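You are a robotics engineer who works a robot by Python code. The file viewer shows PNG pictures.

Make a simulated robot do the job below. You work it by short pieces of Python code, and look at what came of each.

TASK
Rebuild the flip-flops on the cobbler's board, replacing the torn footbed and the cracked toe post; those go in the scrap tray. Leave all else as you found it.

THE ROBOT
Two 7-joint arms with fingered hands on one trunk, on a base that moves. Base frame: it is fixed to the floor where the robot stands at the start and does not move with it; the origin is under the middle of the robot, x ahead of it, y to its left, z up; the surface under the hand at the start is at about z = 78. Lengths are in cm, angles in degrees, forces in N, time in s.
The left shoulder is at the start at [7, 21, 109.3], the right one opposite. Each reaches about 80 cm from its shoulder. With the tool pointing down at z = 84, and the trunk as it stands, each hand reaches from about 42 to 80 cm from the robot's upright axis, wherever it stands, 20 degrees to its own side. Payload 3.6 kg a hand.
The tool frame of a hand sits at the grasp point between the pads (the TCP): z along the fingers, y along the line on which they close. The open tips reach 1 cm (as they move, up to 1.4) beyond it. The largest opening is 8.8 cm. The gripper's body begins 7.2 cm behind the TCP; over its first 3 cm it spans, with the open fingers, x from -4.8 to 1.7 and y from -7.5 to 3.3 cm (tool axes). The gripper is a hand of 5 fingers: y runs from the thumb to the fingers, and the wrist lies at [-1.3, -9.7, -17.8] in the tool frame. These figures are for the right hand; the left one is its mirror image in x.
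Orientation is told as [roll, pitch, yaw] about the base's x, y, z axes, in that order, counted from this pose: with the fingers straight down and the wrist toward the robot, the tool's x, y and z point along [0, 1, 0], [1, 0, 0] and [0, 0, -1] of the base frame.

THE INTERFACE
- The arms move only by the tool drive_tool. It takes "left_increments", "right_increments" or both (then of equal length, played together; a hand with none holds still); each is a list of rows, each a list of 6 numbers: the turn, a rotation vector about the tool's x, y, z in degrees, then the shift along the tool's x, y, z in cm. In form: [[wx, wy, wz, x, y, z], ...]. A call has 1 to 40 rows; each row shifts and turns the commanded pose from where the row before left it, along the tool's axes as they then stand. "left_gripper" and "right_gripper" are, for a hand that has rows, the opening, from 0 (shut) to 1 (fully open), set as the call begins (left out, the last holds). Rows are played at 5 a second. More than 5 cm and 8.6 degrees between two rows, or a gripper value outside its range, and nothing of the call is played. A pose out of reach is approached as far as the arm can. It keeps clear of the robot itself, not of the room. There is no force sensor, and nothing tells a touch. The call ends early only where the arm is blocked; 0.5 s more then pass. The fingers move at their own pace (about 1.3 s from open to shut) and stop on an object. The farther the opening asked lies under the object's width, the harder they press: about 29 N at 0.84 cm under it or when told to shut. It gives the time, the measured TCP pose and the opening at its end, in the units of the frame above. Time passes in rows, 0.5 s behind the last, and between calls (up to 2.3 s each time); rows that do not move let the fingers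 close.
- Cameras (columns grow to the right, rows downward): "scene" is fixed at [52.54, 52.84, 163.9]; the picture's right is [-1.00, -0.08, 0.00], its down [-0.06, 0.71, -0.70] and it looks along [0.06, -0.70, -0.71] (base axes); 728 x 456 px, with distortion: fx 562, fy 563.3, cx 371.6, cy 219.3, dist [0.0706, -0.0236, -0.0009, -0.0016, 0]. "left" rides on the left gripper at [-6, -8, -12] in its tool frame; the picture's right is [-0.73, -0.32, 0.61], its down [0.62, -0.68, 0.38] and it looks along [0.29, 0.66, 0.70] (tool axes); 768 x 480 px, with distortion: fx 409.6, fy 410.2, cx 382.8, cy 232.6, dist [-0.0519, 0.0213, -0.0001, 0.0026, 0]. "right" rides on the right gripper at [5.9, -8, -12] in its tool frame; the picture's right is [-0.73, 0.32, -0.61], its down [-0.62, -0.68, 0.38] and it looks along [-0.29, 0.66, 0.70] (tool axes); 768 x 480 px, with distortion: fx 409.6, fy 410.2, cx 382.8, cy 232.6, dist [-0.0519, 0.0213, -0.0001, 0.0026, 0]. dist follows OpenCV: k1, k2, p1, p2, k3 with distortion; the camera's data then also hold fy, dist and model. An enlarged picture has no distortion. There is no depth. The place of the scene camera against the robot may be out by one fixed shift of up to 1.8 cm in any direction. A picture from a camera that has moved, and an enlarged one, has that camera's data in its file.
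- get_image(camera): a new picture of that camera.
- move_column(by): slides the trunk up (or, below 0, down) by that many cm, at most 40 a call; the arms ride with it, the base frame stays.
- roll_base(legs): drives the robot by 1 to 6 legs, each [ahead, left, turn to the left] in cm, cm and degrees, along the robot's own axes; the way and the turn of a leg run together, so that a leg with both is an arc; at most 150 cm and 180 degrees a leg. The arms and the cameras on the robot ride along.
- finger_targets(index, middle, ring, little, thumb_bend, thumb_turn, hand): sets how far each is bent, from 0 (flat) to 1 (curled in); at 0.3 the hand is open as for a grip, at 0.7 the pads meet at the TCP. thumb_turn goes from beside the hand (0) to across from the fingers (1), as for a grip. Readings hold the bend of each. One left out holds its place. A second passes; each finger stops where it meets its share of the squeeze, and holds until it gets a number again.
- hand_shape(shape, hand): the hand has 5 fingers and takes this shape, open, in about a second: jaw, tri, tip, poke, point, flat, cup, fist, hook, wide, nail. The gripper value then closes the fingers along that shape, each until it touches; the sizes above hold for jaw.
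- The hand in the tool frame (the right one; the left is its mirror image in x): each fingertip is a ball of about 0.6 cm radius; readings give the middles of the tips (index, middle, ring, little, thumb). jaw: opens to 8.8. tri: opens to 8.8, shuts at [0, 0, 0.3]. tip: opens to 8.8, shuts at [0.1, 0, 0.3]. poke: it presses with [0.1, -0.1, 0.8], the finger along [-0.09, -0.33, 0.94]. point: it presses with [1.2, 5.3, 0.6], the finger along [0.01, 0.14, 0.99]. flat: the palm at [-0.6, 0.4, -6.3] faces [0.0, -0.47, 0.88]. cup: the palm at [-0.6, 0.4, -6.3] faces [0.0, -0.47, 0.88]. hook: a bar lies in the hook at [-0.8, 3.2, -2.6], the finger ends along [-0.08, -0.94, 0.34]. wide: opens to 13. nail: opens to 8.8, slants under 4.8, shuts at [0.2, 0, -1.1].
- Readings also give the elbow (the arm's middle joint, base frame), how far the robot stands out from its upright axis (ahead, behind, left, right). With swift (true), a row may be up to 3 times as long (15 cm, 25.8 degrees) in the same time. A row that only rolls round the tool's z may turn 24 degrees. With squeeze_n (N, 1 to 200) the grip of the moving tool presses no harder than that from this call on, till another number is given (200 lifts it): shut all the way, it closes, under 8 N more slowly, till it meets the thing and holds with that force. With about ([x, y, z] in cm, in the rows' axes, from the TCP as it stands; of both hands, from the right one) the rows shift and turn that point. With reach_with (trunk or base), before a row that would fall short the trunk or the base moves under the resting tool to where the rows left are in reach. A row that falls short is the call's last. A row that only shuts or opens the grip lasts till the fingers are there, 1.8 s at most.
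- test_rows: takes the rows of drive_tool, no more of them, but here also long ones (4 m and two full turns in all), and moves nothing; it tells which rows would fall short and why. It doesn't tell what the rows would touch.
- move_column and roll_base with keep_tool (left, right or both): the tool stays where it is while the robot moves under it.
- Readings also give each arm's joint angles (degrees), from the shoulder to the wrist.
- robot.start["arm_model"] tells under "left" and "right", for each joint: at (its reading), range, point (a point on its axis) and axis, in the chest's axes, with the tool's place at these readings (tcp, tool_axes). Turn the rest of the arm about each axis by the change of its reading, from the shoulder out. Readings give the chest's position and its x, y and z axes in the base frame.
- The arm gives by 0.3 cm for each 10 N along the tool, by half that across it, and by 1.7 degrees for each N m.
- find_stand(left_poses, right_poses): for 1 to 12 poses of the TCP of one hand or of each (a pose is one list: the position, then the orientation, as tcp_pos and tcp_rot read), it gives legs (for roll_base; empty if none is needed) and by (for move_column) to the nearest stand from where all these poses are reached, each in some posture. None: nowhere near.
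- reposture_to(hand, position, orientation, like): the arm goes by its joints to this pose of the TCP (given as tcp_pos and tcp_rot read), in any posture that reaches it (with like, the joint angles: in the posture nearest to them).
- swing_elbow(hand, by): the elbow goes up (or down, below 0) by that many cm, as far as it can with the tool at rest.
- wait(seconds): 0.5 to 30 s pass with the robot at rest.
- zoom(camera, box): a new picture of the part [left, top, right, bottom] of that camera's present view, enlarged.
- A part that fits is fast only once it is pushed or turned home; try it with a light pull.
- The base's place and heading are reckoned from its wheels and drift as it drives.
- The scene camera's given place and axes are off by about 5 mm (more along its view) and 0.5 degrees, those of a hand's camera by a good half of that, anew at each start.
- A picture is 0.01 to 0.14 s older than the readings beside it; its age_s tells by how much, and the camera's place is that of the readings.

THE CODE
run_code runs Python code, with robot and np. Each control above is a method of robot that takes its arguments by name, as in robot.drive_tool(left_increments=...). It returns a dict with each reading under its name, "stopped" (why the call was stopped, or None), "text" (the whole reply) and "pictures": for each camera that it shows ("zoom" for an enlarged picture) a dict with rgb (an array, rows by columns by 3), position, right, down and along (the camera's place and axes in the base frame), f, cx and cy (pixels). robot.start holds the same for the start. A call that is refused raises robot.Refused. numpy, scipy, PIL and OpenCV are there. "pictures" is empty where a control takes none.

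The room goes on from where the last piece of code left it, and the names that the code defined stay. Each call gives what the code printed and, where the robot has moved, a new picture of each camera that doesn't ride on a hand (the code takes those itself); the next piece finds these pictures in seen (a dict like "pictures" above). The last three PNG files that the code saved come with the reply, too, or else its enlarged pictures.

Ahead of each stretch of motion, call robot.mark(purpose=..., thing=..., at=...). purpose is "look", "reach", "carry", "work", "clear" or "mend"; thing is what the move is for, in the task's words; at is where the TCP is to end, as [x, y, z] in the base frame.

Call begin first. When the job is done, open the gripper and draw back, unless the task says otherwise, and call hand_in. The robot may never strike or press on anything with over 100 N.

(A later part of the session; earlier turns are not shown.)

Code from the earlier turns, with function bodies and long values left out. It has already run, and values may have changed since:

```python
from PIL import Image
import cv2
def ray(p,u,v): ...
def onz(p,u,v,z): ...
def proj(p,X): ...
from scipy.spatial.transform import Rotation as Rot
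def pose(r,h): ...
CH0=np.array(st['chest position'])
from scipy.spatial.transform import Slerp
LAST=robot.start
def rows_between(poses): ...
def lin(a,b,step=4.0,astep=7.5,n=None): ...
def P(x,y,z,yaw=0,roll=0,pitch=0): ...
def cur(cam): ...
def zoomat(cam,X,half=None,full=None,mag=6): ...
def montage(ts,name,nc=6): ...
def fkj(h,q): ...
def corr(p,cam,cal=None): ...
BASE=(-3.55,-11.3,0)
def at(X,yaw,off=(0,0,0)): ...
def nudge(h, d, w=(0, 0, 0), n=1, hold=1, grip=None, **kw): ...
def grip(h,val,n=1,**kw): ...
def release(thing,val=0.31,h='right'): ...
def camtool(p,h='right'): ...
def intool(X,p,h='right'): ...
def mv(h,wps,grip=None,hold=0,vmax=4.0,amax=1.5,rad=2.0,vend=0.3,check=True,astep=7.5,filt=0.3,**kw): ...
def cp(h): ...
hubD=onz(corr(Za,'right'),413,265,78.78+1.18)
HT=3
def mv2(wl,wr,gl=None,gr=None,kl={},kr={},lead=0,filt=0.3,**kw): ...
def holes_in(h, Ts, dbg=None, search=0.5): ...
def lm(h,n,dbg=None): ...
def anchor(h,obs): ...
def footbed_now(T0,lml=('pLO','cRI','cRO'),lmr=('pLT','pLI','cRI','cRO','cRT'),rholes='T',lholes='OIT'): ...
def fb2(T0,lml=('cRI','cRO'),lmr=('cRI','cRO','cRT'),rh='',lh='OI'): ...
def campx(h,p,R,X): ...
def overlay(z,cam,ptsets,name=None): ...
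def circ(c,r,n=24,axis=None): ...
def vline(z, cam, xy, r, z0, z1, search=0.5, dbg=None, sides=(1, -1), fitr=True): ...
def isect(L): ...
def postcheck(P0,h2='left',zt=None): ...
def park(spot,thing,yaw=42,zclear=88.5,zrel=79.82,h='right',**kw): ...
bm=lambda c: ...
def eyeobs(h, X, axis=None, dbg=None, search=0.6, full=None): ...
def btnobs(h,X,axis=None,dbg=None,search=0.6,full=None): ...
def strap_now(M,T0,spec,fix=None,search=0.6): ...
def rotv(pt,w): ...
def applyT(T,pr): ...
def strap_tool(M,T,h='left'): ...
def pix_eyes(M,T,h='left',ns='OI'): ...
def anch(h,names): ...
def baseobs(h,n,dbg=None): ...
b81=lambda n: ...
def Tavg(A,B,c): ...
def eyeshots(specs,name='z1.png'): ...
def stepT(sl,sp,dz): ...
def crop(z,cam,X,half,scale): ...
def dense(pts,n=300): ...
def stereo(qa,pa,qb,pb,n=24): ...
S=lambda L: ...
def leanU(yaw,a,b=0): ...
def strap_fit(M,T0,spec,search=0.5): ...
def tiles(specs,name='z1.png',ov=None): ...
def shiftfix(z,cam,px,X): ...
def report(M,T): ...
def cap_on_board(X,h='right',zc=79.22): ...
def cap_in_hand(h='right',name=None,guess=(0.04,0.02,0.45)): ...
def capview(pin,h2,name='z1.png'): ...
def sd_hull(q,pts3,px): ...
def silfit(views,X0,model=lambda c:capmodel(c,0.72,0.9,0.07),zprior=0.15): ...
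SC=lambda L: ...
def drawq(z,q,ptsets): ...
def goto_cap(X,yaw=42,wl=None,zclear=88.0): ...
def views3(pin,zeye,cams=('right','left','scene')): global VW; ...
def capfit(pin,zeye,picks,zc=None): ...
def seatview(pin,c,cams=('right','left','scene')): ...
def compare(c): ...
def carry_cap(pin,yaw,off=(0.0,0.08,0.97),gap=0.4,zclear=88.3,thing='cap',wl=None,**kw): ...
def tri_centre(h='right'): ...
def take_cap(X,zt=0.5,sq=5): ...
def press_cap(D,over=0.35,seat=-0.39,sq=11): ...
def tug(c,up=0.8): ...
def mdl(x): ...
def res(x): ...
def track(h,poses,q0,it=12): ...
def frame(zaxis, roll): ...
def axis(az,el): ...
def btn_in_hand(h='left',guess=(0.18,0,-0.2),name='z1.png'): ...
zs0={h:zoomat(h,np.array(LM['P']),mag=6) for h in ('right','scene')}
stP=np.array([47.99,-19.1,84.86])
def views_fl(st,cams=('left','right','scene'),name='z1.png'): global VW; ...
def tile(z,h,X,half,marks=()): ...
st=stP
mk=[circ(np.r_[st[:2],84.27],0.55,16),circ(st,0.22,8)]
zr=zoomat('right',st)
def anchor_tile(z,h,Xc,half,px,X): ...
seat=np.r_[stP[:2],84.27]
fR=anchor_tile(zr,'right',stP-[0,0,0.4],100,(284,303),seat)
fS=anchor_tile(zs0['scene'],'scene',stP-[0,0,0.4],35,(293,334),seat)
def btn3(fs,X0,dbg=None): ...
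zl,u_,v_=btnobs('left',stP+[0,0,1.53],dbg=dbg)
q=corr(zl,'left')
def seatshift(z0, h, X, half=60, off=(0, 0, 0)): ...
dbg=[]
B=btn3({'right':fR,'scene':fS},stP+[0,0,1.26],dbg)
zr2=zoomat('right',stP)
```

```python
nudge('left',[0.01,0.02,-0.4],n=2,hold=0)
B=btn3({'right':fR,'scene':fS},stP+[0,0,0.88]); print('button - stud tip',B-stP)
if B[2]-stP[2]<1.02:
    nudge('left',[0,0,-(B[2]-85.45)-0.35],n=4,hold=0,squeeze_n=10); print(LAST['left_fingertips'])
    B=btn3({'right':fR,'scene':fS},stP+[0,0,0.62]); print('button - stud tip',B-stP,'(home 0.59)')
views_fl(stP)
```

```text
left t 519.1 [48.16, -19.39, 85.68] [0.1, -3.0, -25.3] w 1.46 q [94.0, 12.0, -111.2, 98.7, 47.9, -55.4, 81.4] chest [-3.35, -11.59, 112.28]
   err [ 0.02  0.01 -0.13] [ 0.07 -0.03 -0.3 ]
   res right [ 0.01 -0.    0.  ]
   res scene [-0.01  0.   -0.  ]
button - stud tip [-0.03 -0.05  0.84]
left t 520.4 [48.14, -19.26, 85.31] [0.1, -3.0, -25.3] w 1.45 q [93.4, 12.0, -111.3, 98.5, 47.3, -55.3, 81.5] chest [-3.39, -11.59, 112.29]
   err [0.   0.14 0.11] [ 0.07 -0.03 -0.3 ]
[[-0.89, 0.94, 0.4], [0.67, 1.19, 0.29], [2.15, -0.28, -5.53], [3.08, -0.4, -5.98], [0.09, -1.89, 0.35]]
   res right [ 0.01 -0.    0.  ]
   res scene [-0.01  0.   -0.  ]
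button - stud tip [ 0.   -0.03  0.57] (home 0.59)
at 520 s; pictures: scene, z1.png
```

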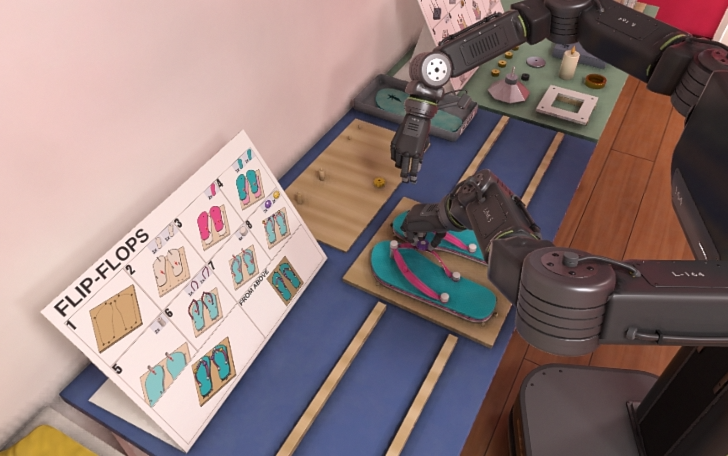

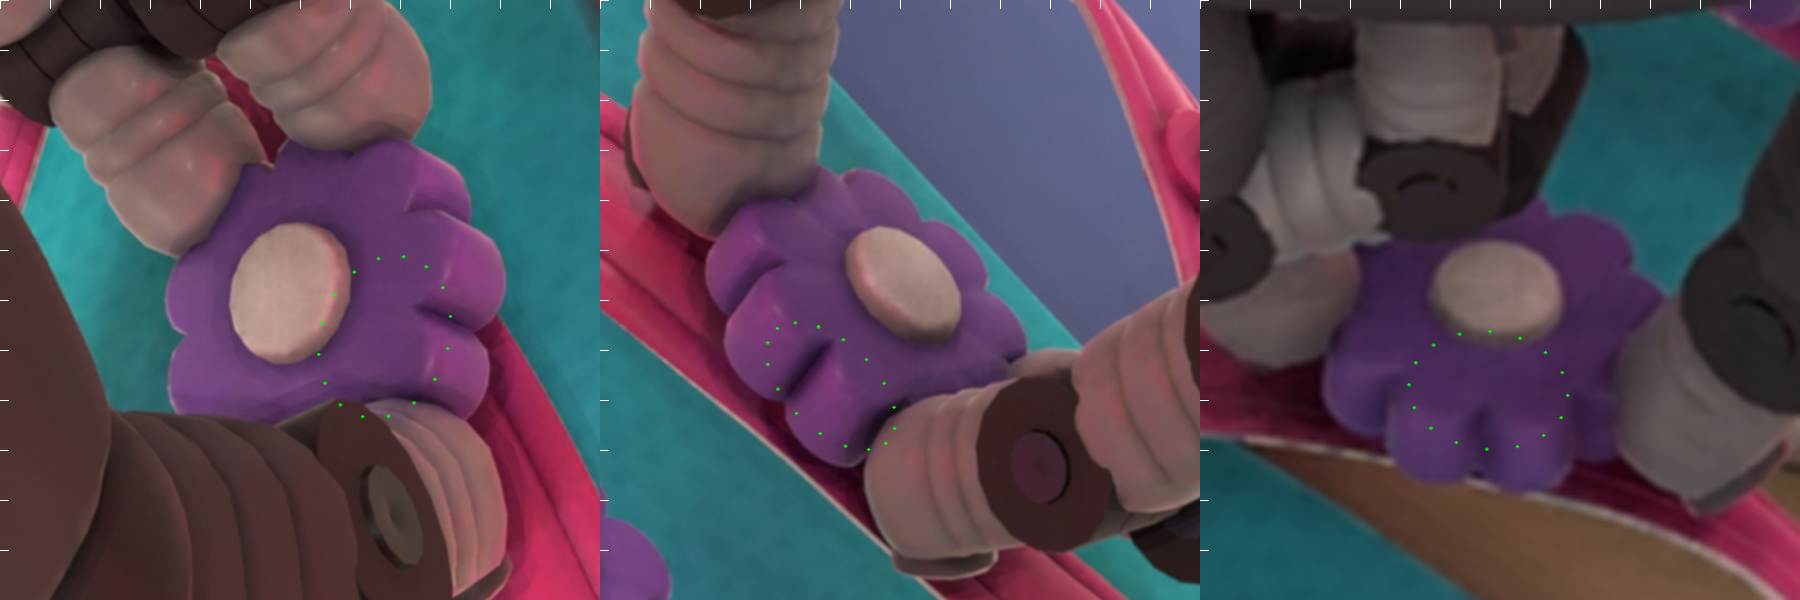

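```python
nudge('left',[0,0,0.6],n=4,hold=0,squeeze_n=4); print(LAST['left_fingertips'])
B=btn3({'right':fR,'scene':fS},stP+[0,0,0.7]); print('button - stud tip',B-stP,'(home 0.59)')
views_fl(stP)
```

```text
left t 521.7 [48.02, -19.44, 85.59] [0.1, -3.0, -25.3] w 1.41 q [93.8, 12.2, -111.0, 98.8, 47.7, -55.6, 81.3] chest [-3.3, -11.6, 112.28]
   err [-0.12 -0.04 -0.21] [ 0.07 -0.03 -0.3 ]
[[-0.89, 0.94, 0.4], [0.81, 1.17, 0.33], [2.09, -0.4, -5.32], [2.97, -0.72, -5.86], [0.03, -1.97, 0.33]]
   res right [ 0.01 -0.    0.  ]
   res scene [-0.01  0.   -0.  ]
button - stud tip [-0.01 -0.02  0.65] (home 0.59)
at 522 s; pictures: scene, z1.png
```

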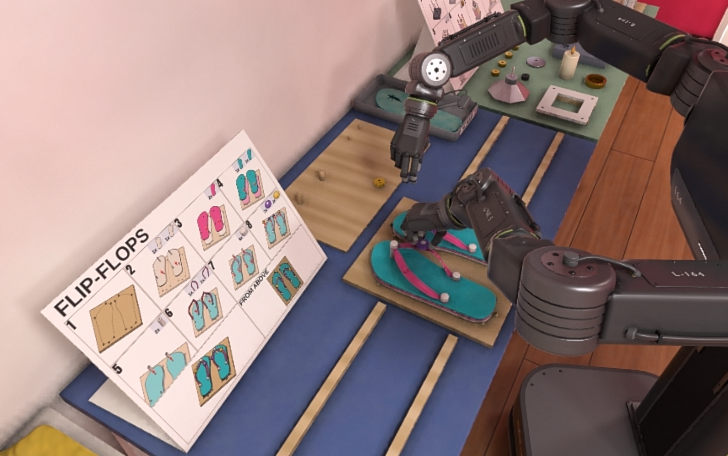

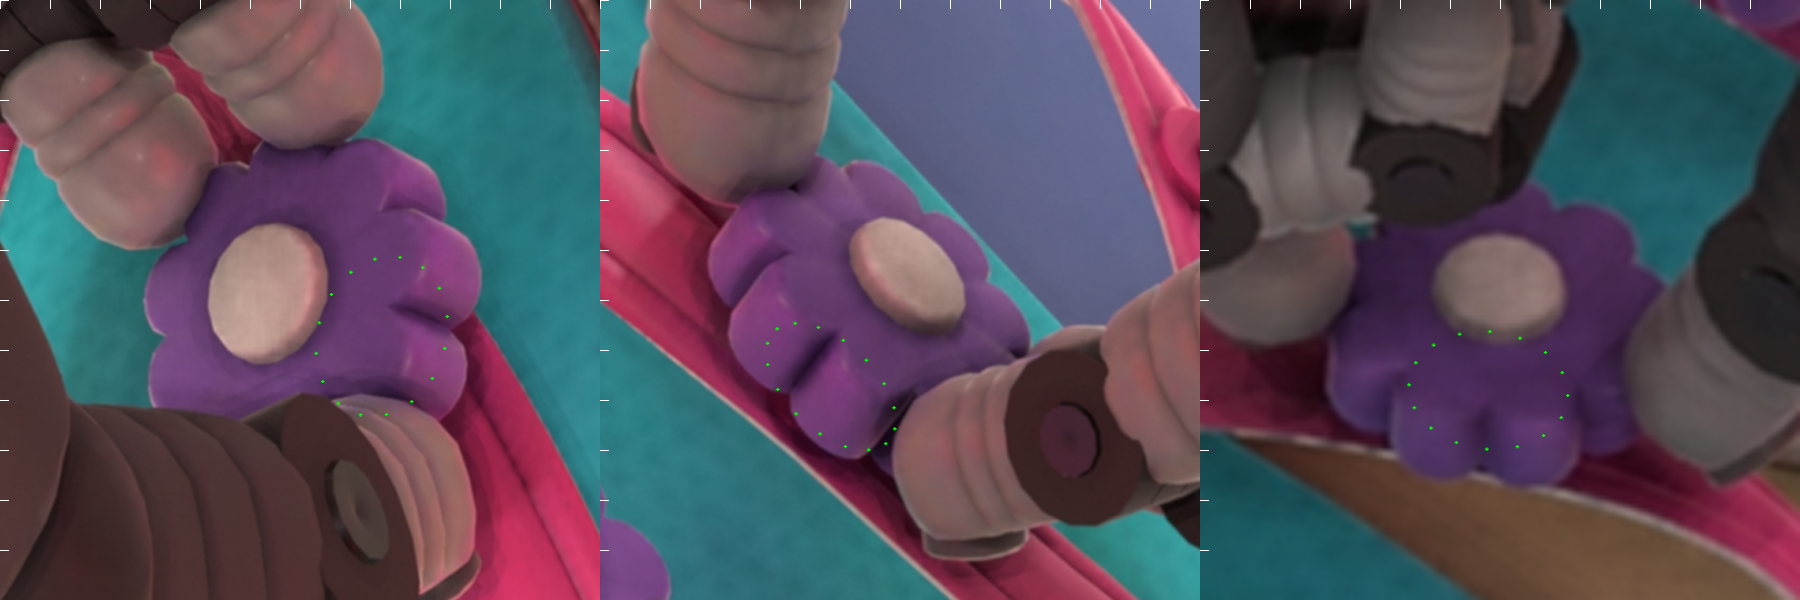

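```python
def hand_poses(H,az,el,rollR,rel=103.5):
    a=axis(az,el); RRt=frame(-a,rollR); RLt=frame(a,rel-rollR)
    return (H-RLt@np.array([0.05,-0.3,0.32]),RLt),(H-RRt@np.array([0,-0.3,0.5]),RRt)
pl0,Rl0=cp('left'); pr0,Rr0=cp('right'); gY=P(57.6,-42.1,79.8,42)
def both_test(Ls,Rs):
    return robot.test_rows(left_increments=rows_between([cp('left')]+Ls),right_increments=rows_between([cp('right')]+Rs))['text']
for H in ([50,-20,94],[52,-16,94]):
  H=np.array(H,float)
  for az,el,rr in [(-90,0,80),(-90,10,70),(-90,10,55),(-90,0,60),(-100,10,70),(-80,10,60),(-90,20,70)]:
    L,Rr=hand_poses(H,az,el,rr); a=L[1][:,2]
    Ls=[(pl0+[0,0,4],Rl0),(pl0+[0,3,6],Rl0),(L[0]-7*a,L[1]),(L[0]-7*a,L[1]),L]; Rs=[(gY[0]+[0,0,5],gY[1]),gY,(gY[0]+[0,0,6],gY[1]),Rr,Rr]
    mL,qL_=track('left',sum([lin(x,y,n=4) for x,y in zip([cp('left')]+Ls[:-1],Ls)],[]),LAST['left_joint angles'],it=8)
    mR,qR_=track('right',sum([lin(x,y,n=4) for x,y in zip([cp('right')]+Rs[:-1],Rs)],[]),LAST['right_joint angles'],it=8)
    off=np.array([BASE[0],BASE[1],HT])+CH0
    print(H,az,el,rr,'m',round(mL),round(mR),'rot',np.degrees(Rot.from_matrix(L[1]@Rl0.T).magnitude()).round(),np.degrees(Rot.from_matrix(Rr[1]@gY[1].T).magnitude()).round(),'Lelb',(fkj('left',qL_)[3][3]+off).round(),'Relb',(fkj('right',qR_)[3][3]+off).round(),'|',both_test(Ls,Rs)[:170].replace('\n',' / '))
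```

```text
[ 50. -20.  94.] -90 0 80 m 25 16 rot 89.0 140.0 Lelb [21. 19. 89.] Relb [ 24. -55. 111.] | every row is in reach / left fingertips at the last pose, as now bent (base frame): [[50.9, -20.1, 95.3], [51.7, -20.0, 93.9], [50.8, -14.4, 92.0], [51.1, -13.9, 91.1], [48
[ 50. -20.  94.] -90 10 70 m 25 25 rot 99.0 129.0 Lelb [20. 15. 87.] Relb [ 25. -55. 115.] | every row is in reach / left fingertips at the last pose, as now bent (base frame): [[50.6, -19.8, 95.4], [51.7, -19.9, 94.2], [51.1, -14.8, 91.2], [51.6, -14.4, 90.3], [48
[ 50. -20.  94.] -90 10 55 m 25 23 rot 100.0 119.0 Lelb [20. 12. 87.] Relb [ 24. -55. 115.] | every row is in reach / left fingertips at the last pose, as now bent (base frame): [[50.3, -19.8, 95.5], [51.6, -19.9, 94.6], [51.5, -14.7, 91.6], [52.2, -14.3, 90.8], [48
[ 50. -20.  94.] -90 0 60 m 25 20 rot 90.0 127.0 Lelb [22. 17. 88.] Relb [ 23. -56. 110.] | every row is in reach / left fingertips at the last pose, as now bent (base frame): [[50.4, -20.1, 95.5], [51.6, -20.0, 94.5], [51.4, -14.4, 92.4], [52.0, -13.9, 91.6], [48
[ 50. -20.  94.] -100 10 70 m 25 14 rot 100.0 135.0 Lelb [26. 17. 93.] Relb [ 24. -55. 117.] | every row is in reach / left fingertips at the last pose, as now bent (base frame): [[50.6, -19.9, 95.4], [51.7, -20.2, 94.2], [52.0, -15.0, 91.3], [52.6, -14.8, 90.3], [48
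[ 50. -20.  94.] -80 10 60 m 23 25 rot 98.0 117.0 Lelb [15.  8. 84.] Relb [ 25. -54. 113.] | every row is in reach / left fingertips at the last pose, as now bent (base frame): [[50.4, -19.7, 95.5], [51.6, -19.6, 94.4], [50.4, -14.6, 91.4], [50.9, -14.1, 90.5], [48
[ 50. -20.  94.] -90 20 70 m 25 22 rot 109.0 125.0 Lelb [19. 11. 86.] Relb [ 25. -53. 117.] | every row is in reach / left fingertips at the last pose, as now bent (base frame): [[50.6, -19.6, 95.3], [51.7, -19.9, 94.1], [51.1, -15.3, 90.4], [51.6, -15.2, 89.4], [48
[ 52. -16.  94.] -90 0 80 m 25 16 rot 89.0 140.0 Lelb [23. 22. 92.] Relb [ 27. -52. 110.] | every row is in reach / left fingertips at the last pose, as now bent (base frame): [[52.9, -16.1, 95.3], [53.7, -16.0, 93.9], [52.8, -10.4, 92.0], [53.1, -9.9, 91.1], [50.
[ 52. -16.  94.] -90 10 70 m 25 26 rot 99.0 129.0 Lelb [22. 18. 89.] Relb [ 27. -51. 115.] | every row is in reach / left fingertips at the last pose, as now bent (base frame): [[52.6, -15.8, 95.4], [53.7, -15.9, 94.2], [53.1, -10.8, 91.2], [53.6, -10.4, 90.3], [50
[ 52. -16.  94.] -90 10 55 m 25 22 rot 100.0 119.0 Lelb [22. 15. 88.] Relb [ 27. -52. 116.] | every row is in reach / left fingertips at the last pose, as now bent (base frame): [[52.3, -15.8, 95.5], [53.6, -15.9, 94.6], [53.5, -10.7, 91.6], [54.2, -10.3, 90.7], [50
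[ 52. -16.  94.] -90 0 60 m 25 20 rot 90.0 127.0 Lelb [23. 20. 91.] Relb [ 26. -53. 111.] | every row is in reach / left fingertips at the last pose, as now bent (base frame): [[52.4, -16.1, 95.5], [53.6, -16.0, 94.4], [53.4, -10.4, 92.4], [54.0, -9.9, 91.6], [50.
[ 52. -16.  94.] -100 10 70 m 20 13 rot 100.0 135.0 Lelb [27. 19. 95.] Relb [ 27. -51. 118.] | every row is in reach / left fingertips at the last pose, as now bent (base frame): [[52.6, -15.9, 95.4], [53.7, -16.2, 94.2], [54.0, -11.0, 91.3], [54.6, -10.8, 90.3], [50
[ 52. -16.  94.] -80 10 60 m 25 24 rot 98.0 117.0 Lelb [16. 11. 84.] Relb [ 28. -51. 113.] | every row is in reach / left fingertips at the last pose, as now bent (base frame): [[52.4, -15.7, 95.4], [53.6, -15.6, 94.4], [52.4, -10.6, 91.4], [52.9, -10.2, 90.5], [50
[ 52. -16.  94.] -90 20 70 m 25 22 rot 109.0 125.0 Lelb [21. 14. 87.] Relb [ 28. -50. 118.] | every row is in reach / left fingertips at the last pose, as now bent (base frame): [[52.6, -15.6, 95.3], [53.7, -15.9, 94.1], [53.1, -11.3, 90.4], [53.6, -11.2, 89.4], [50
at 522 s; pictures: scene
```

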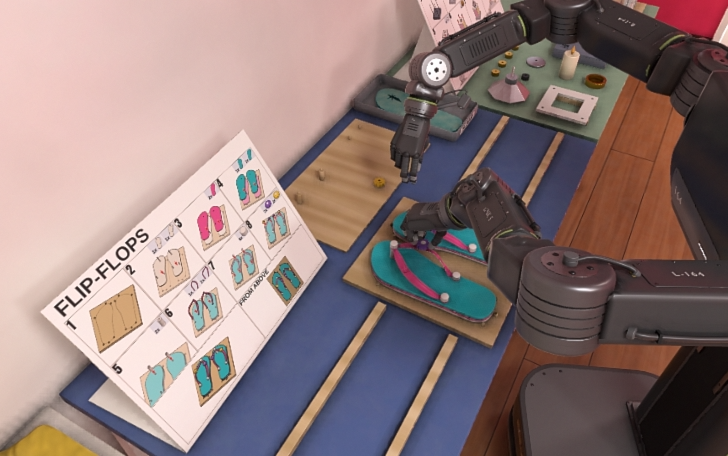

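```python
H=np.array([51,-17,95.]); HL,HR=hand_poses(H,-90,5,68); aH=HL[1][:,2]
release('purple flower',0.47,h='left')
pl0,Rl0=cp('left'); pr0,Rr0=cp('right'); gY=at(hubD,42,np.array([0.03,-0.15,-0.18]))
sl=Slerp([0,1],Rot.from_matrix([Rl0,HL[1]]))
wl=[(pl0+[0,0,3.5],Rl0),(pl0+[0.8,2.5,7],sl(0.35).as_matrix()),(HL[0]-6*aH,HL[1])]
wr=[(gY[0]+[-0.5,0.5,5.5],P(0,0,0,46)[1]),(gY[0]+[0,0,3],gY[1]),(gY[0]+[0,0,0.5],gY[1])]
robot.mark(purpose='reach',thing='yellow flower',at=list(gY[0]))
mv2(wl,wr,gr=0.47,kl=dict(amax=1.2,rad=1.8),kr=dict(amax=1.0,rad=1.8,vend=0.15))
print(LAST['left_elbow'],LAST['right_fingertips'])
Image.fromarray(cur('right')['rgb']).save('z1.png')
z=zoomat('right',hubD,mag=5); Image.fromarray(drawq(z,corr(z,'right'),[circ(hubD,0.62,24),circ(hubD,0.27,12)])).save('z2.png')
```

```text
left t 523.1 [48.14, -19.32, 85.84] [0.1, -3.0, -25.3] w 4.08 q [93.9, 12.2, -110.9, 98.8, 48.0, -55.7, 81.2] chest [-3.35, -11.59, 112.28]
   err [0.   0.08 0.04] [ 0.07 -0.03 -0.3 ]
   tips [[-0.76, 2.63, 0.34], [0.8, 2.58, 0.31], [2.16, -0.59, -4.84], [3.06, -0.7, -5.33], [-0.03, -2.77, 0.27]]
left t 526.9 [51.45, -10.54, 94.53] [-96.3, -35.5, 3.5] w 4.11 q [34.9, 31.1, -54.2, 83.9, 16.0, 34.4, 95.8] chest [-3.49, -11.47, 112.58]
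   err [ 0.23  0.15 -0.13] [ 0.1   0.1  -0.11] [-0.13 -0.16 -0.15]
right t 526.9 [57.74, -42.29, 80.27] [0.3, 0.0, 42.1] w 4.06 q [84.7, 51.1, -109.7, 68.4, 122.7, -35.2, -43.2] chest [-3.49, -11.47, 112.58]
   err [ 0.02 -0.23 -0.01] [-0.01 -0.08 -0.11] [0.22 0.2  0.1 ]
[20.15, 23.4, 91.09] [[0.65, 2.61, 0.38], [-0.66, 2.61, 0.3], [-2.1, -0.62, -4.72], [-3.1, -0.69, -5.11], [0.0, -2.7, 0.23]]
at 527 s; pictures: scene, z1.png, z2.png
```

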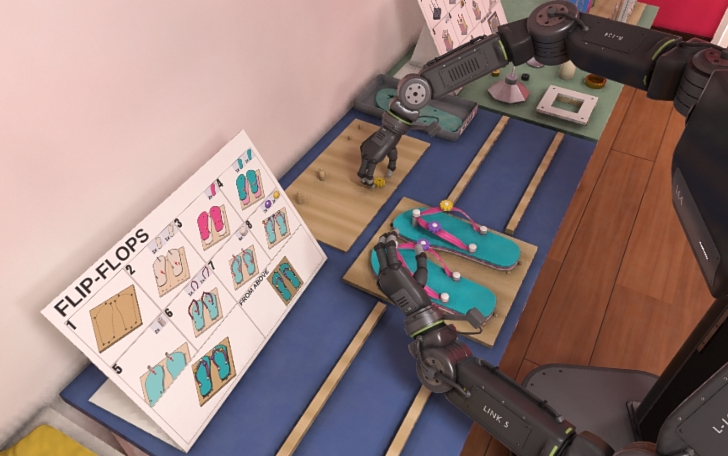

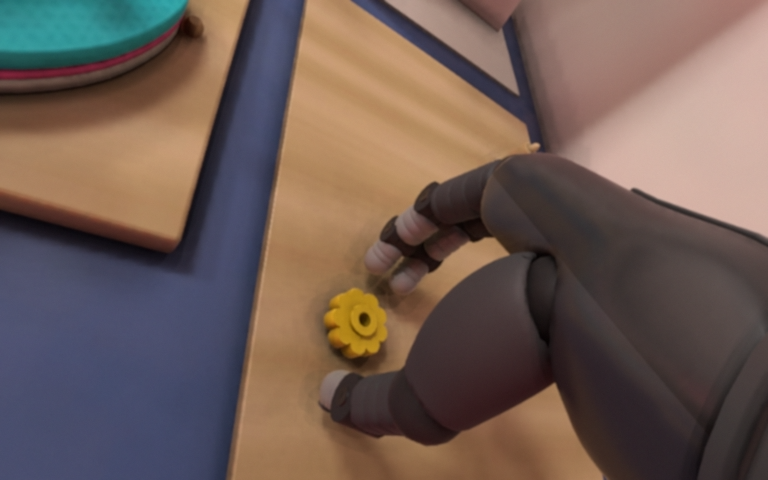

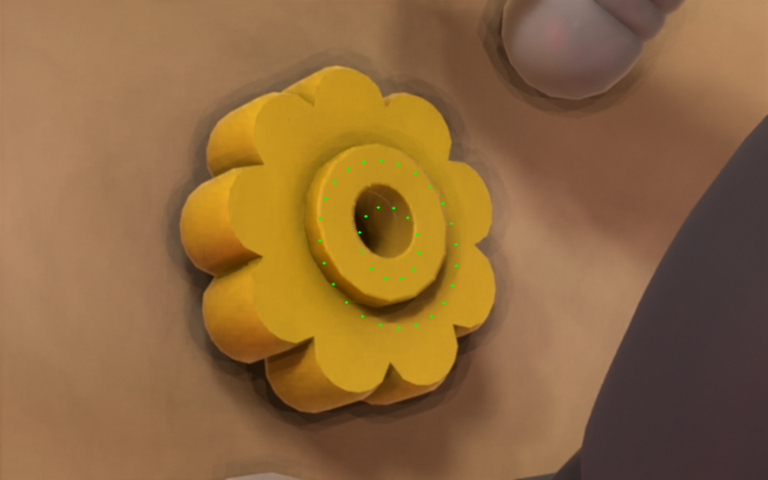

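```python
q=corr(z,'right'); pc,Rc=camtool(z,'right'); zt=(pc[2]+pose(LAST,'right')[0][2]+cp('right')[0][2])/3
Y=onz(q,384,221,79.96+pc[2]-zt); T=intool(Y,z,'right'); print(T,zt)
nudge('right',cp('right')[1]@(T-np.array([0.04,-0.1,-0.17])),n=1,hold=0)
grip('right',0,n=5,squeeze_n=6); print(tri_centre('right'))
p,R=cp('right'); zz=zoomat('right',p,mag=3.5); Image.fromarray(zz['rgb']).save('z1.png')
```

```text
[0.16 0.07 0.27] 80.23383376242522
right t 527.5 [57.67, -42.08, 79.77] [0.3, 0.1, 42.1] w 4.06 q [83.9, 50.7, -109.5, 68.0, 122.8, -34.8, -43.5] chest [-3.48, -11.48, 112.58]
   err [-0.1  -0.18 -0.05] [0.16 0.28 0.1 ]
right t 529.6 [57.68, -42.04, 79.81] [0.3, 0.0, 42.1] w 1.72 q [83.9, 50.7, -109.5, 68.0, 122.7, -34.8, -43.4] chest [-3.5, -11.47, 112.58]
   err [-0.09 -0.14 -0.01] [0.22 0.2  0.1 ]
   tips [[0.8, 1.47, 0.35], [-0.78, 1.4, 0.42], [-2.16, -0.54, -5.13], [-3.03, -0.63, -5.55], [0.0, -1.56, 0.31]]
[0.07 0.04]
at 530 s; pictures: scene, z1.png
```

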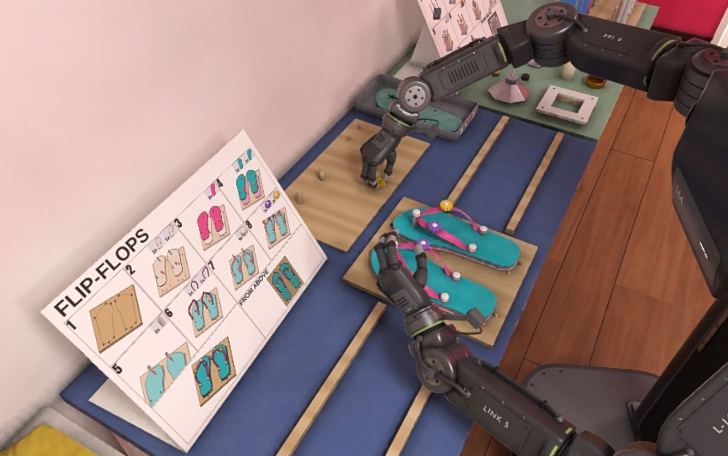

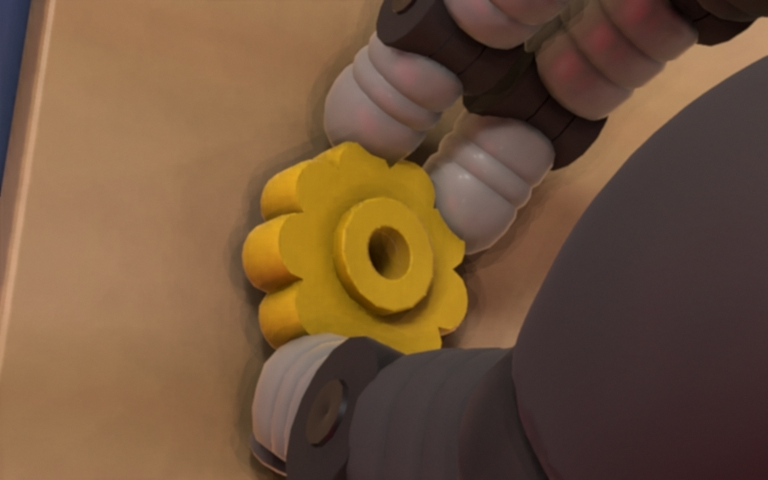

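```python
HR=(H-HR[1]@np.array([0.03,0.04,0.5]),HR[1])
p,R=cp('right'); sl=Slerp([0,1],Rot.from_matrix([R,HR[1]]))
robot.mark(purpose='carry',thing='yellow flower',at=list(HR[0]))
mv('right',[(p+[0,0,4.5],R),(np.array([55.5,-34,92.5]),sl(0.45).as_matrix()),(HR[0]+3*aH,sl(0.93).as_matrix()),HR],rad=2,amax=1.0,vend=0.15,astep=7.5,filt=0)
print(LAST['right_fingertips'])
Image.fromarray(np.hstack([cur('left')['rgb'],cur('right')['rgb']])).save('z1.png')
montage([crop(zoomat('left',H,mag=5),'left',H,240,1),crop(zoomat('right',H,mag=3.5),'right',H,240,1),crop(zoomat('scene',H),'scene',H,120,2)],'z2.png',3)
```

```text
right t 534.8 [50.87, -17.31, 94.99] [77.4, 67.4, -11.7] w 1.95 q [99.5, 47.7, -116.5, 99.3, 136.2, -27.3, 96.6] chest [-3.5, -11.44, 112.56]
   err [-0.09  0.19 -0.08] [ 0.19 -0.11 -0.03]
[[0.67, 1.49, 0.3], [-0.79, 1.3, 0.36], [-2.07, -0.41, -5.48], [-3.14, -0.53, -5.91], [-0.02, -1.67, 0.25]]
at 535 s; pictures: scene, z1.png, z2.png
```

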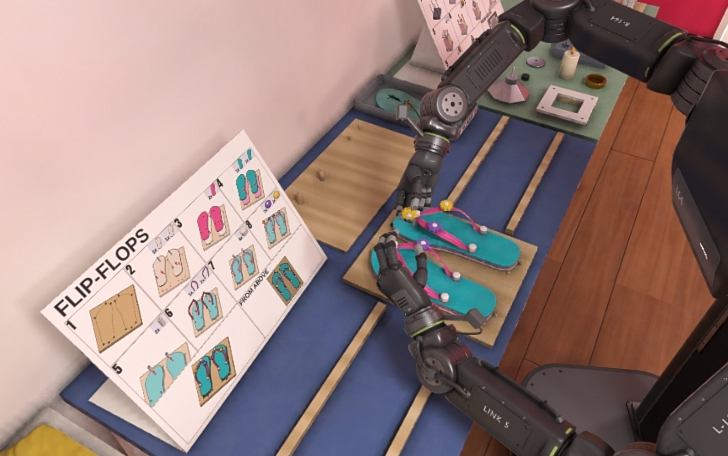

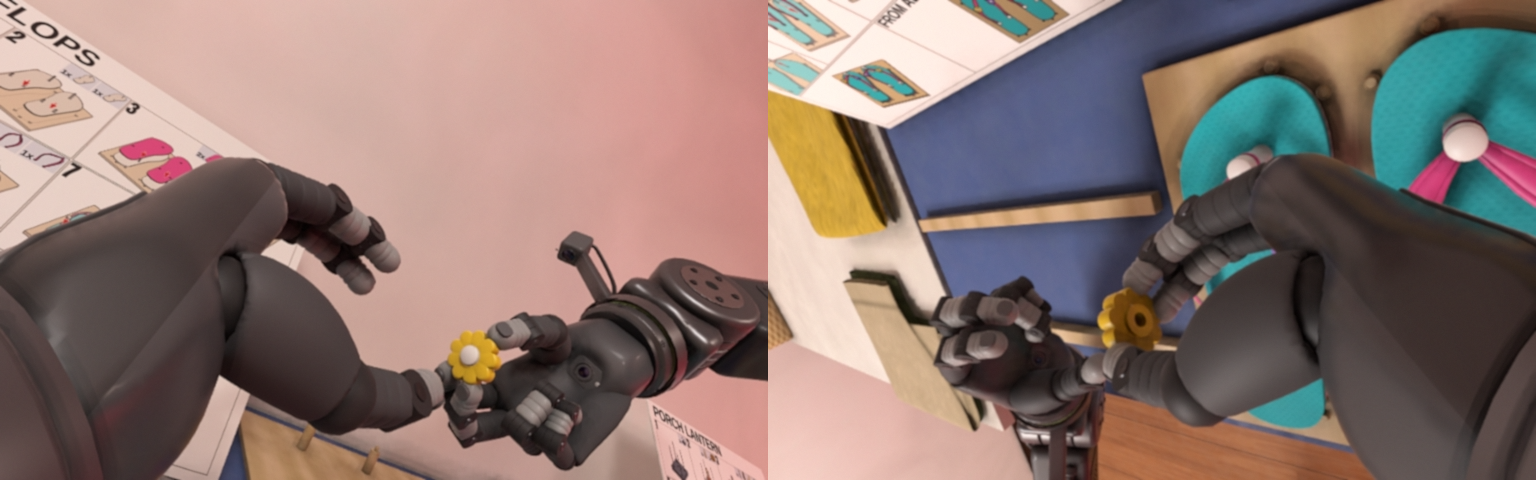

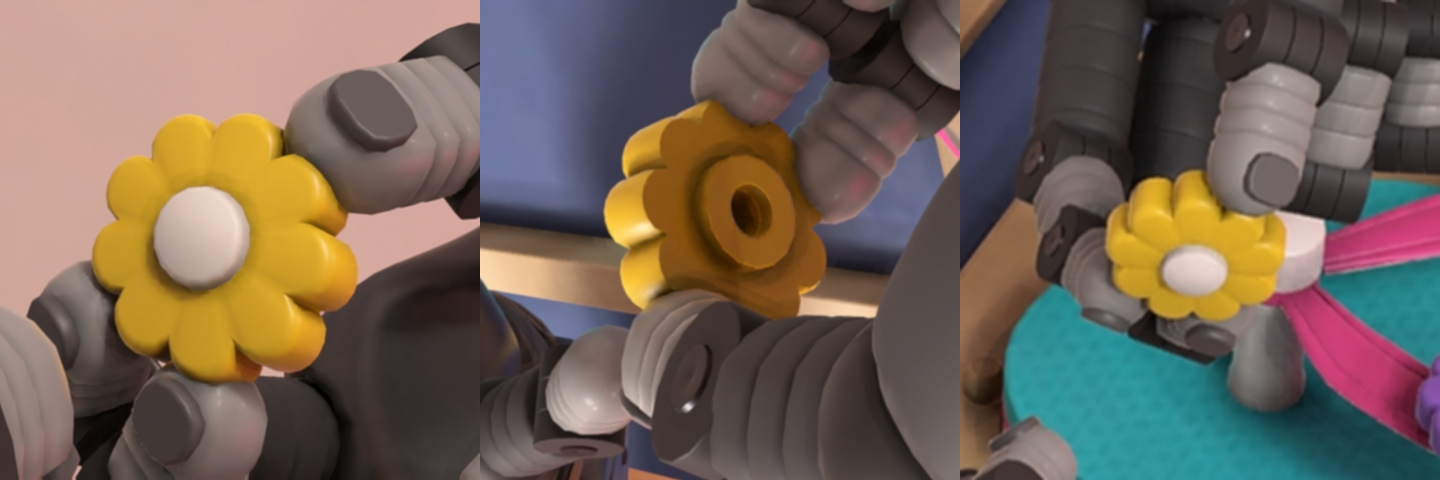

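```python
def avgpose(h):
    pm,Rm=pose(LAST,h); pc,Rc=camtool(cur(h),h); return (pm+pc+cp(h)[0])/3,cp(h)[1]
def btn_hand_over(dbg=None):
    pr,Rr=avgpose('right'); Bk=pr+Rr@np.array([0.03,0.0,1.0]); ax=Rr
    pl,Rl=avgpose('left'); print('kinematic button in left tool',Rl.T@(Bk-pl))
    z,u_,v_=btnobs('left',Bk,axis=ax,dbg=dbg,search=0.6); q=corr(z,'left'); pc,Rc=camtool(z,'left'); o_,d_=ray(q,u_,v_); ot,dt=Rc.T@(o_-pc),Rc.T@d_
    zk=(Rl.T@(Bk-pl))[2]; T=ot+dt*((zk+0.07-ot[2])/dt[2])-[0,0,0.07]; print('left cam at that depth',T,'slope',dt/dt[2])
    z2,u2,v2=btnobs('scene',Bk,axis=ax,dbg=dbg,search=0.8); o2,d2=ray(corr(z2,'scene'),u2,v2)
    A=np.zeros((3,3)); b=np.zeros(3)
    for o,d in ((o_,d_),(o2,d2)): d=d/np.linalg.norm(d); M=np.eye(3)-np.outer(d,d); A+=M; b+=M@o
    X=np.linalg.solve(A,b); print('triangulated',Rc.T@(X-pc)-[0,0,0.07],'scene miss',M@(X-o2)*2)
    return T,Bk
dbg=[]; T,Bk=btn_hand_over(dbg); montage(dbg,'z1.png',2)
```

```text
kinematic button in left tool [-0.06 -0.4   5.85]
left cam at that depth [ 0.08 -0.28  5.85] slope [0.34 0.41 1.  ]
triangulated [ 0.04 -0.32  5.8 ] scene miss [ 0.05  0.03 -0.03]
at 535 s; pictures: z1.png
```

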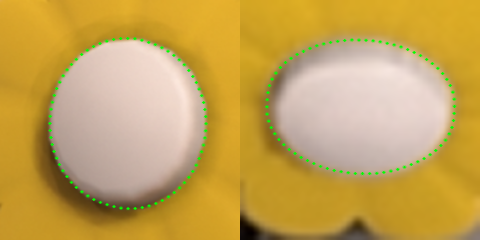

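```python
p,R=cp('left'); g=(p+R@np.array([-0.13,-0.2,5.97]),R)
robot.mark(purpose='reach',thing='yellow flower',at=list(g[0]))
mv('left',[g],amax=0.7,vend=0.1,filt=0)
dbg=[]; T,Bk=btn_hand_over(dbg); print(LAST['left_fingertips'])
montage([crop(zoomat('left',H,mag=3.2),'left',H,240,1),crop(zoomat('right',H,mag=3.2),'right',H,240,1),crop(zoomat('scene',H),'scene',H,160,1.5)],'z2.png',3)
```

```text
left t 536.7 [51.0, -16.64, 95.27] [-96.1, -35.4, 3.5] w 4.11 q [35.2, 23.1, -54.4, 83.7, 15.4, 28.4, 91.5] chest [-3.5, -11.46, 112.56]
   err [-0.03 -0.04  0.13] [ 0.03 -0.05 -0.04]
kinematic button in left tool [ 0.23 -0.19 -0.24]
left cam at that depth [ 0.51 -0.04 -0.24] slope [0.55 0.64 1.  ]
triangulated [ 0.39 -0.15 -0.35] scene miss [ 0.07  0.06 -0.06]
[[-0.76, 2.63, 0.34], [0.8, 2.58, 0.31], [2.13, -0.61, -4.69], [3.04, -0.69, -5.21], [0.01, -2.62, 0.29]]
at 537 s; pictures: scene, z2.png
```

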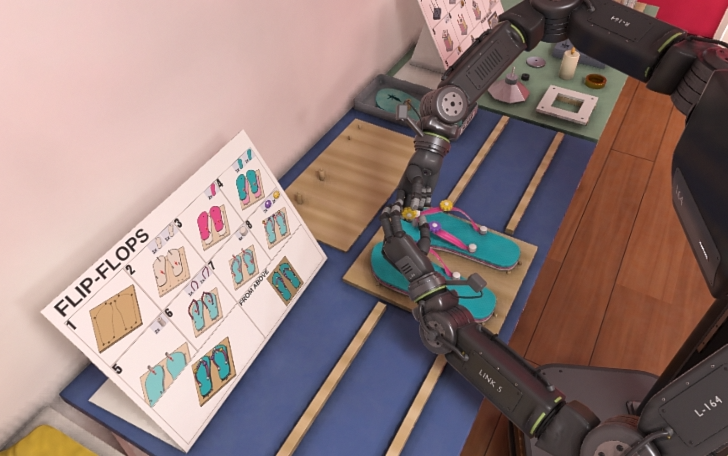

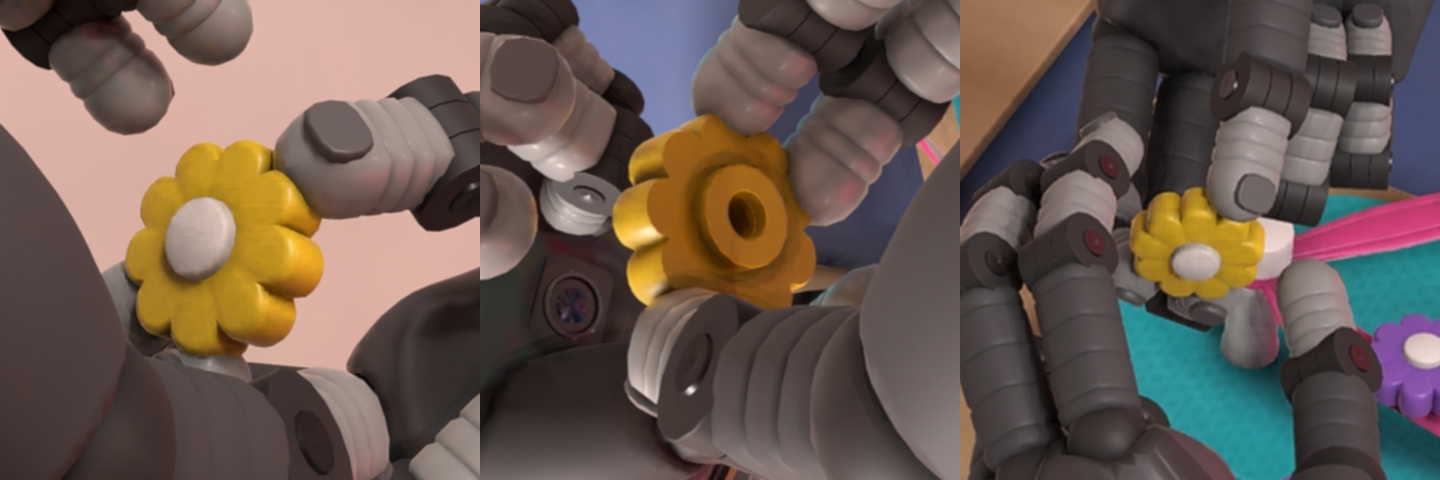

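```python
def tips_world(h):
    p,R=avgpose(h); return p+np.array(LAST[h+'_fingertips'])[[0,1,4]]@R.T
def tipview(name='z1.png'):
    ims=[]
    for h,mag,half in (('left',2.6,240),('right',2.6,240),('scene',6,130)):
        z=zoomat(h,H,mag=mag); q=corr(z,h); c=np.round(proj(q,H)[0]); k=300/half
        t=cv2.resize(cv2.getRectSubPix(np.ascontiguousarray(z['rgb']),(2*half,2*half),(float(c[0]),float(c[1]))),(600,600),interpolation=cv2.INTER_CUBIC)
        for hh,col in (('left',(0,255,0)),('right',(0,255,255))):
            for X in tips_world(hh):
                b_=(proj(q,X)[0]-c)*k+299.5; r_=0.55*q['f']/((X-q['position'])@q['along'])*k; cv2.circle(t,(int(b_[0]),int(b_[1])),int(r_),col,1,cv2.LINE_AA)
        b_=(proj(q,Bk)[0]-c)*k+299.5; cv2.circle(t,(int(b_[0]),int(b_[1])),3,(255,0,0),-1)
        ims.append(t)
    montage(ims,name,3)
tipview()
pl,Rl=avgpose('left'); print('right tips in left tool',(tips_world('right')-pl)@Rl)
```

```text
right tips in left tool [[ 1.83  0.09  0.46]
 [ 1.3  -1.29  0.4 ]
 [-1.31  0.13  0.46]]
at 537 s; pictures: z1.png
```

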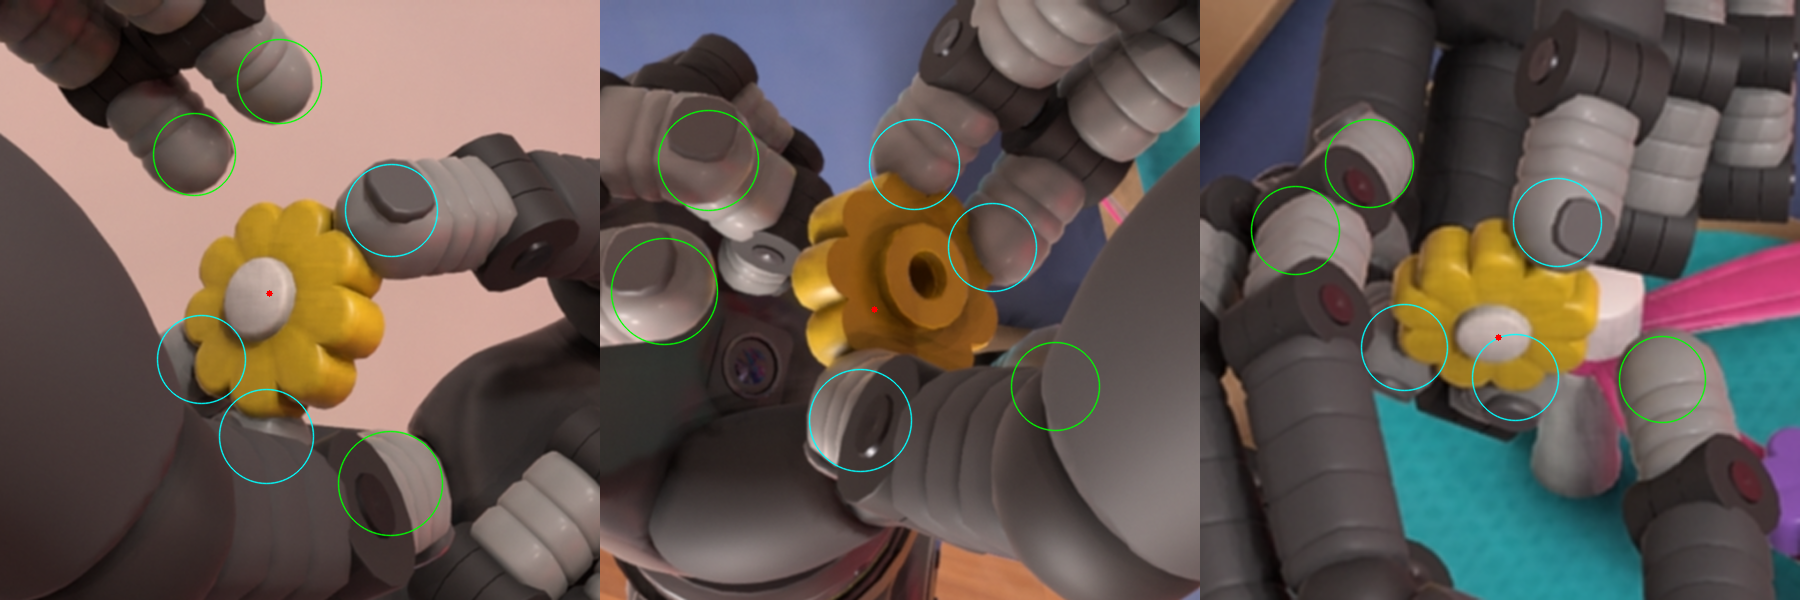

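```python
R=cp('left')[1]
nudge('left',R@np.array([0.25,-0.03,-0.08]),w=R[:,2]*-3,n=1,hold=0)
dbg=[]; T,Bk=btn_hand_over(dbg)
if abs(T[0]-0.2)<0.2 and abs(T[1]+0.1)<0.25:
    grip('left',0,n=5,squeeze_n=5); print(tri_centre('left'),LAST['right_fingertips'])
    T,Bk=btn_hand_over(dbg)
montage([crop(zoomat('left',H,mag=3.2),'left',H,240,1),crop(zoomat('right',H,mag=3.2),'right',H,240,1),crop(zoomat('scene',H),'scene',H,120,2)],'z2.png',3)
```

```text
left t 537.5 [51.17, -16.65, 94.88] [-96.2, -32.3, 3.1] w 4.11 q [35.3, 23.7, -55.0, 84.2, 16.4, 26.8, 93.3] chest [-3.49, -11.46, 112.56]
   err [ 0.02 -0.11 -0.03] [-0.24  0.05 -0.23]
kinematic button in left tool [-0.08 -0.12 -0.16]
left cam at that depth [ 0.21  0.08 -0.16] slope [0.52 0.64 1.  ]
triangulated [ 0.1  -0.02 -0.25] scene miss [ 0.07  0.06 -0.06]
left t 539.5 [51.17, -16.62, 94.9] [-96.3, -32.3, 3.1] w 1.83 q [35.3, 23.7, -54.9, 84.2, 16.5, 26.8, 93.3] chest [-3.49, -11.46, 112.56]
   err [ 0.02 -0.08 -0.01] [-0.32  0.04 -0.28]
   tips [[-0.59, 1.39, 0.38], [0.81, 1.43, 0.4], [2.09, -0.59, -5.12], [3.15, -0.63, -5.5], [-0.08, -1.77, 0.22]]
[ 0.15 -0.11] [[0.67, 1.49, 0.3], [-0.79, 1.3, 0.36], [-2.07, -0.41, -5.48], [-3.14, -0.53, -5.91], [-0.02, -1.57, 0.3]]
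kinematic button in left tool [-0.07 -0.14 -0.15]
left cam at that depth [ 0.22  0.07 -0.15] slope [0.52 0.64 1.  ]
triangulated [ 0.11 -0.03 -0.24] scene miss [ 0.08  0.06 -0.07]
at 540 s; pictures: scene, z2.png
```

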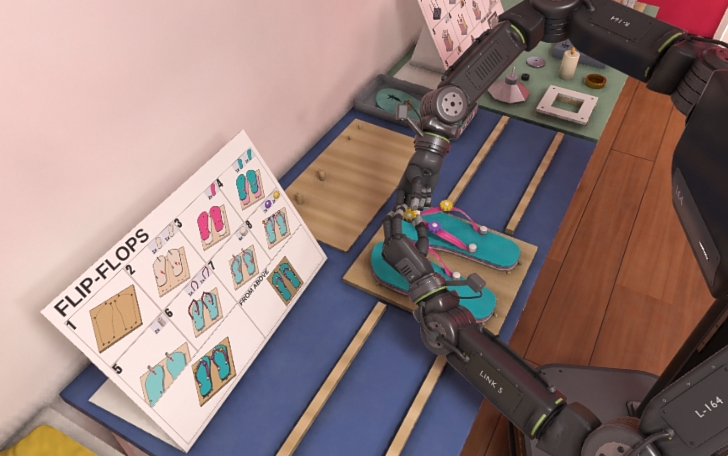

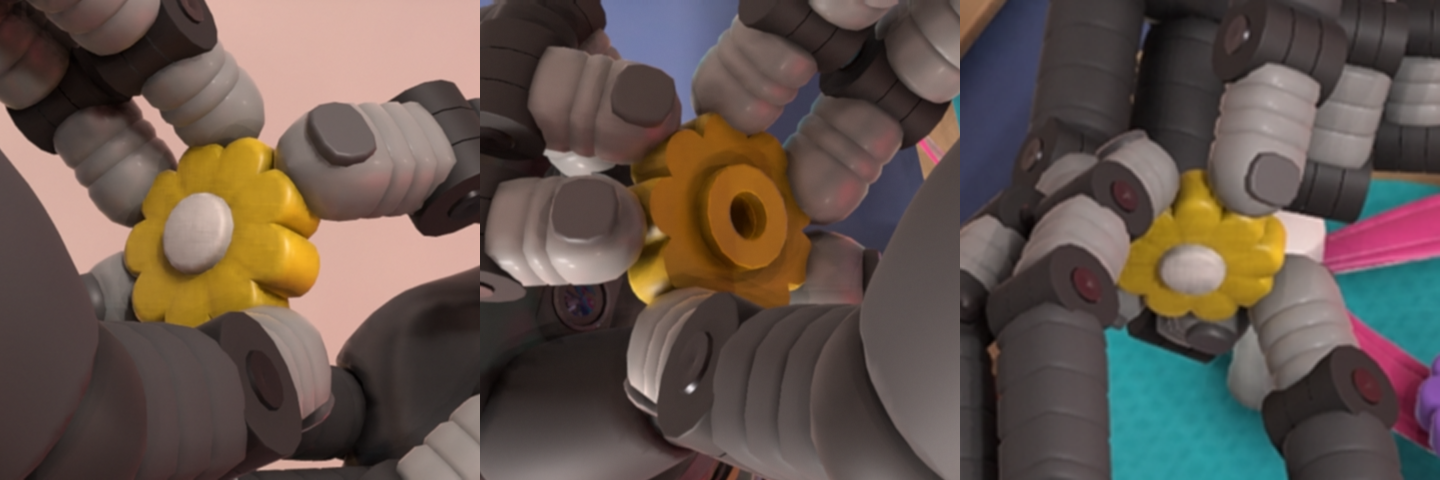

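```python
p,R=cp('right'); robot.mark(purpose='clear',thing='yellow flower',at=list(p-2.5*R[:,2]))
grip('right',0.45,n=1)
print(LAST['left_fingertips'],LAST['left_grip_width'])
T=btn_in_hand(guess=(0.15,0,-0.24),name='z1.png')
montage([crop(zoomat('right',H,mag=3.2),'right',H,240,1),crop(zoomat('scene',H),'scene',H,120,2)],'z2.png',2)
```

```text
right t 541.1 [50.87, -17.33, 95.0] [77.3, 67.5, -11.7] w 3.91 q [99.5, 47.7, -116.5, 99.3, 136.2, -27.3, 96.5] chest [-3.49, -11.46, 112.56]
   err [-0.09  0.17 -0.07] [ 0.17 -0.    0.06]
   tips [[0.77, 2.48, 0.29], [-0.82, 2.57, 0.24], [-2.13, -0.63, -4.69], [-3.16, -0.71, -5.34], [0.05, -2.67, 0.36]]
[[-0.59, 1.39, 0.38], [0.82, 1.45, 0.3], [2.05, -0.47, -5.18], [3.11, -0.59, -5.65], [-0.08, -1.77, 0.22]] 1.83
   button in hand [ 0.68  0.03 -0.24] [ 0.18 -0.11]
at 541 s; pictures: scene, z1.png, z2.png
```

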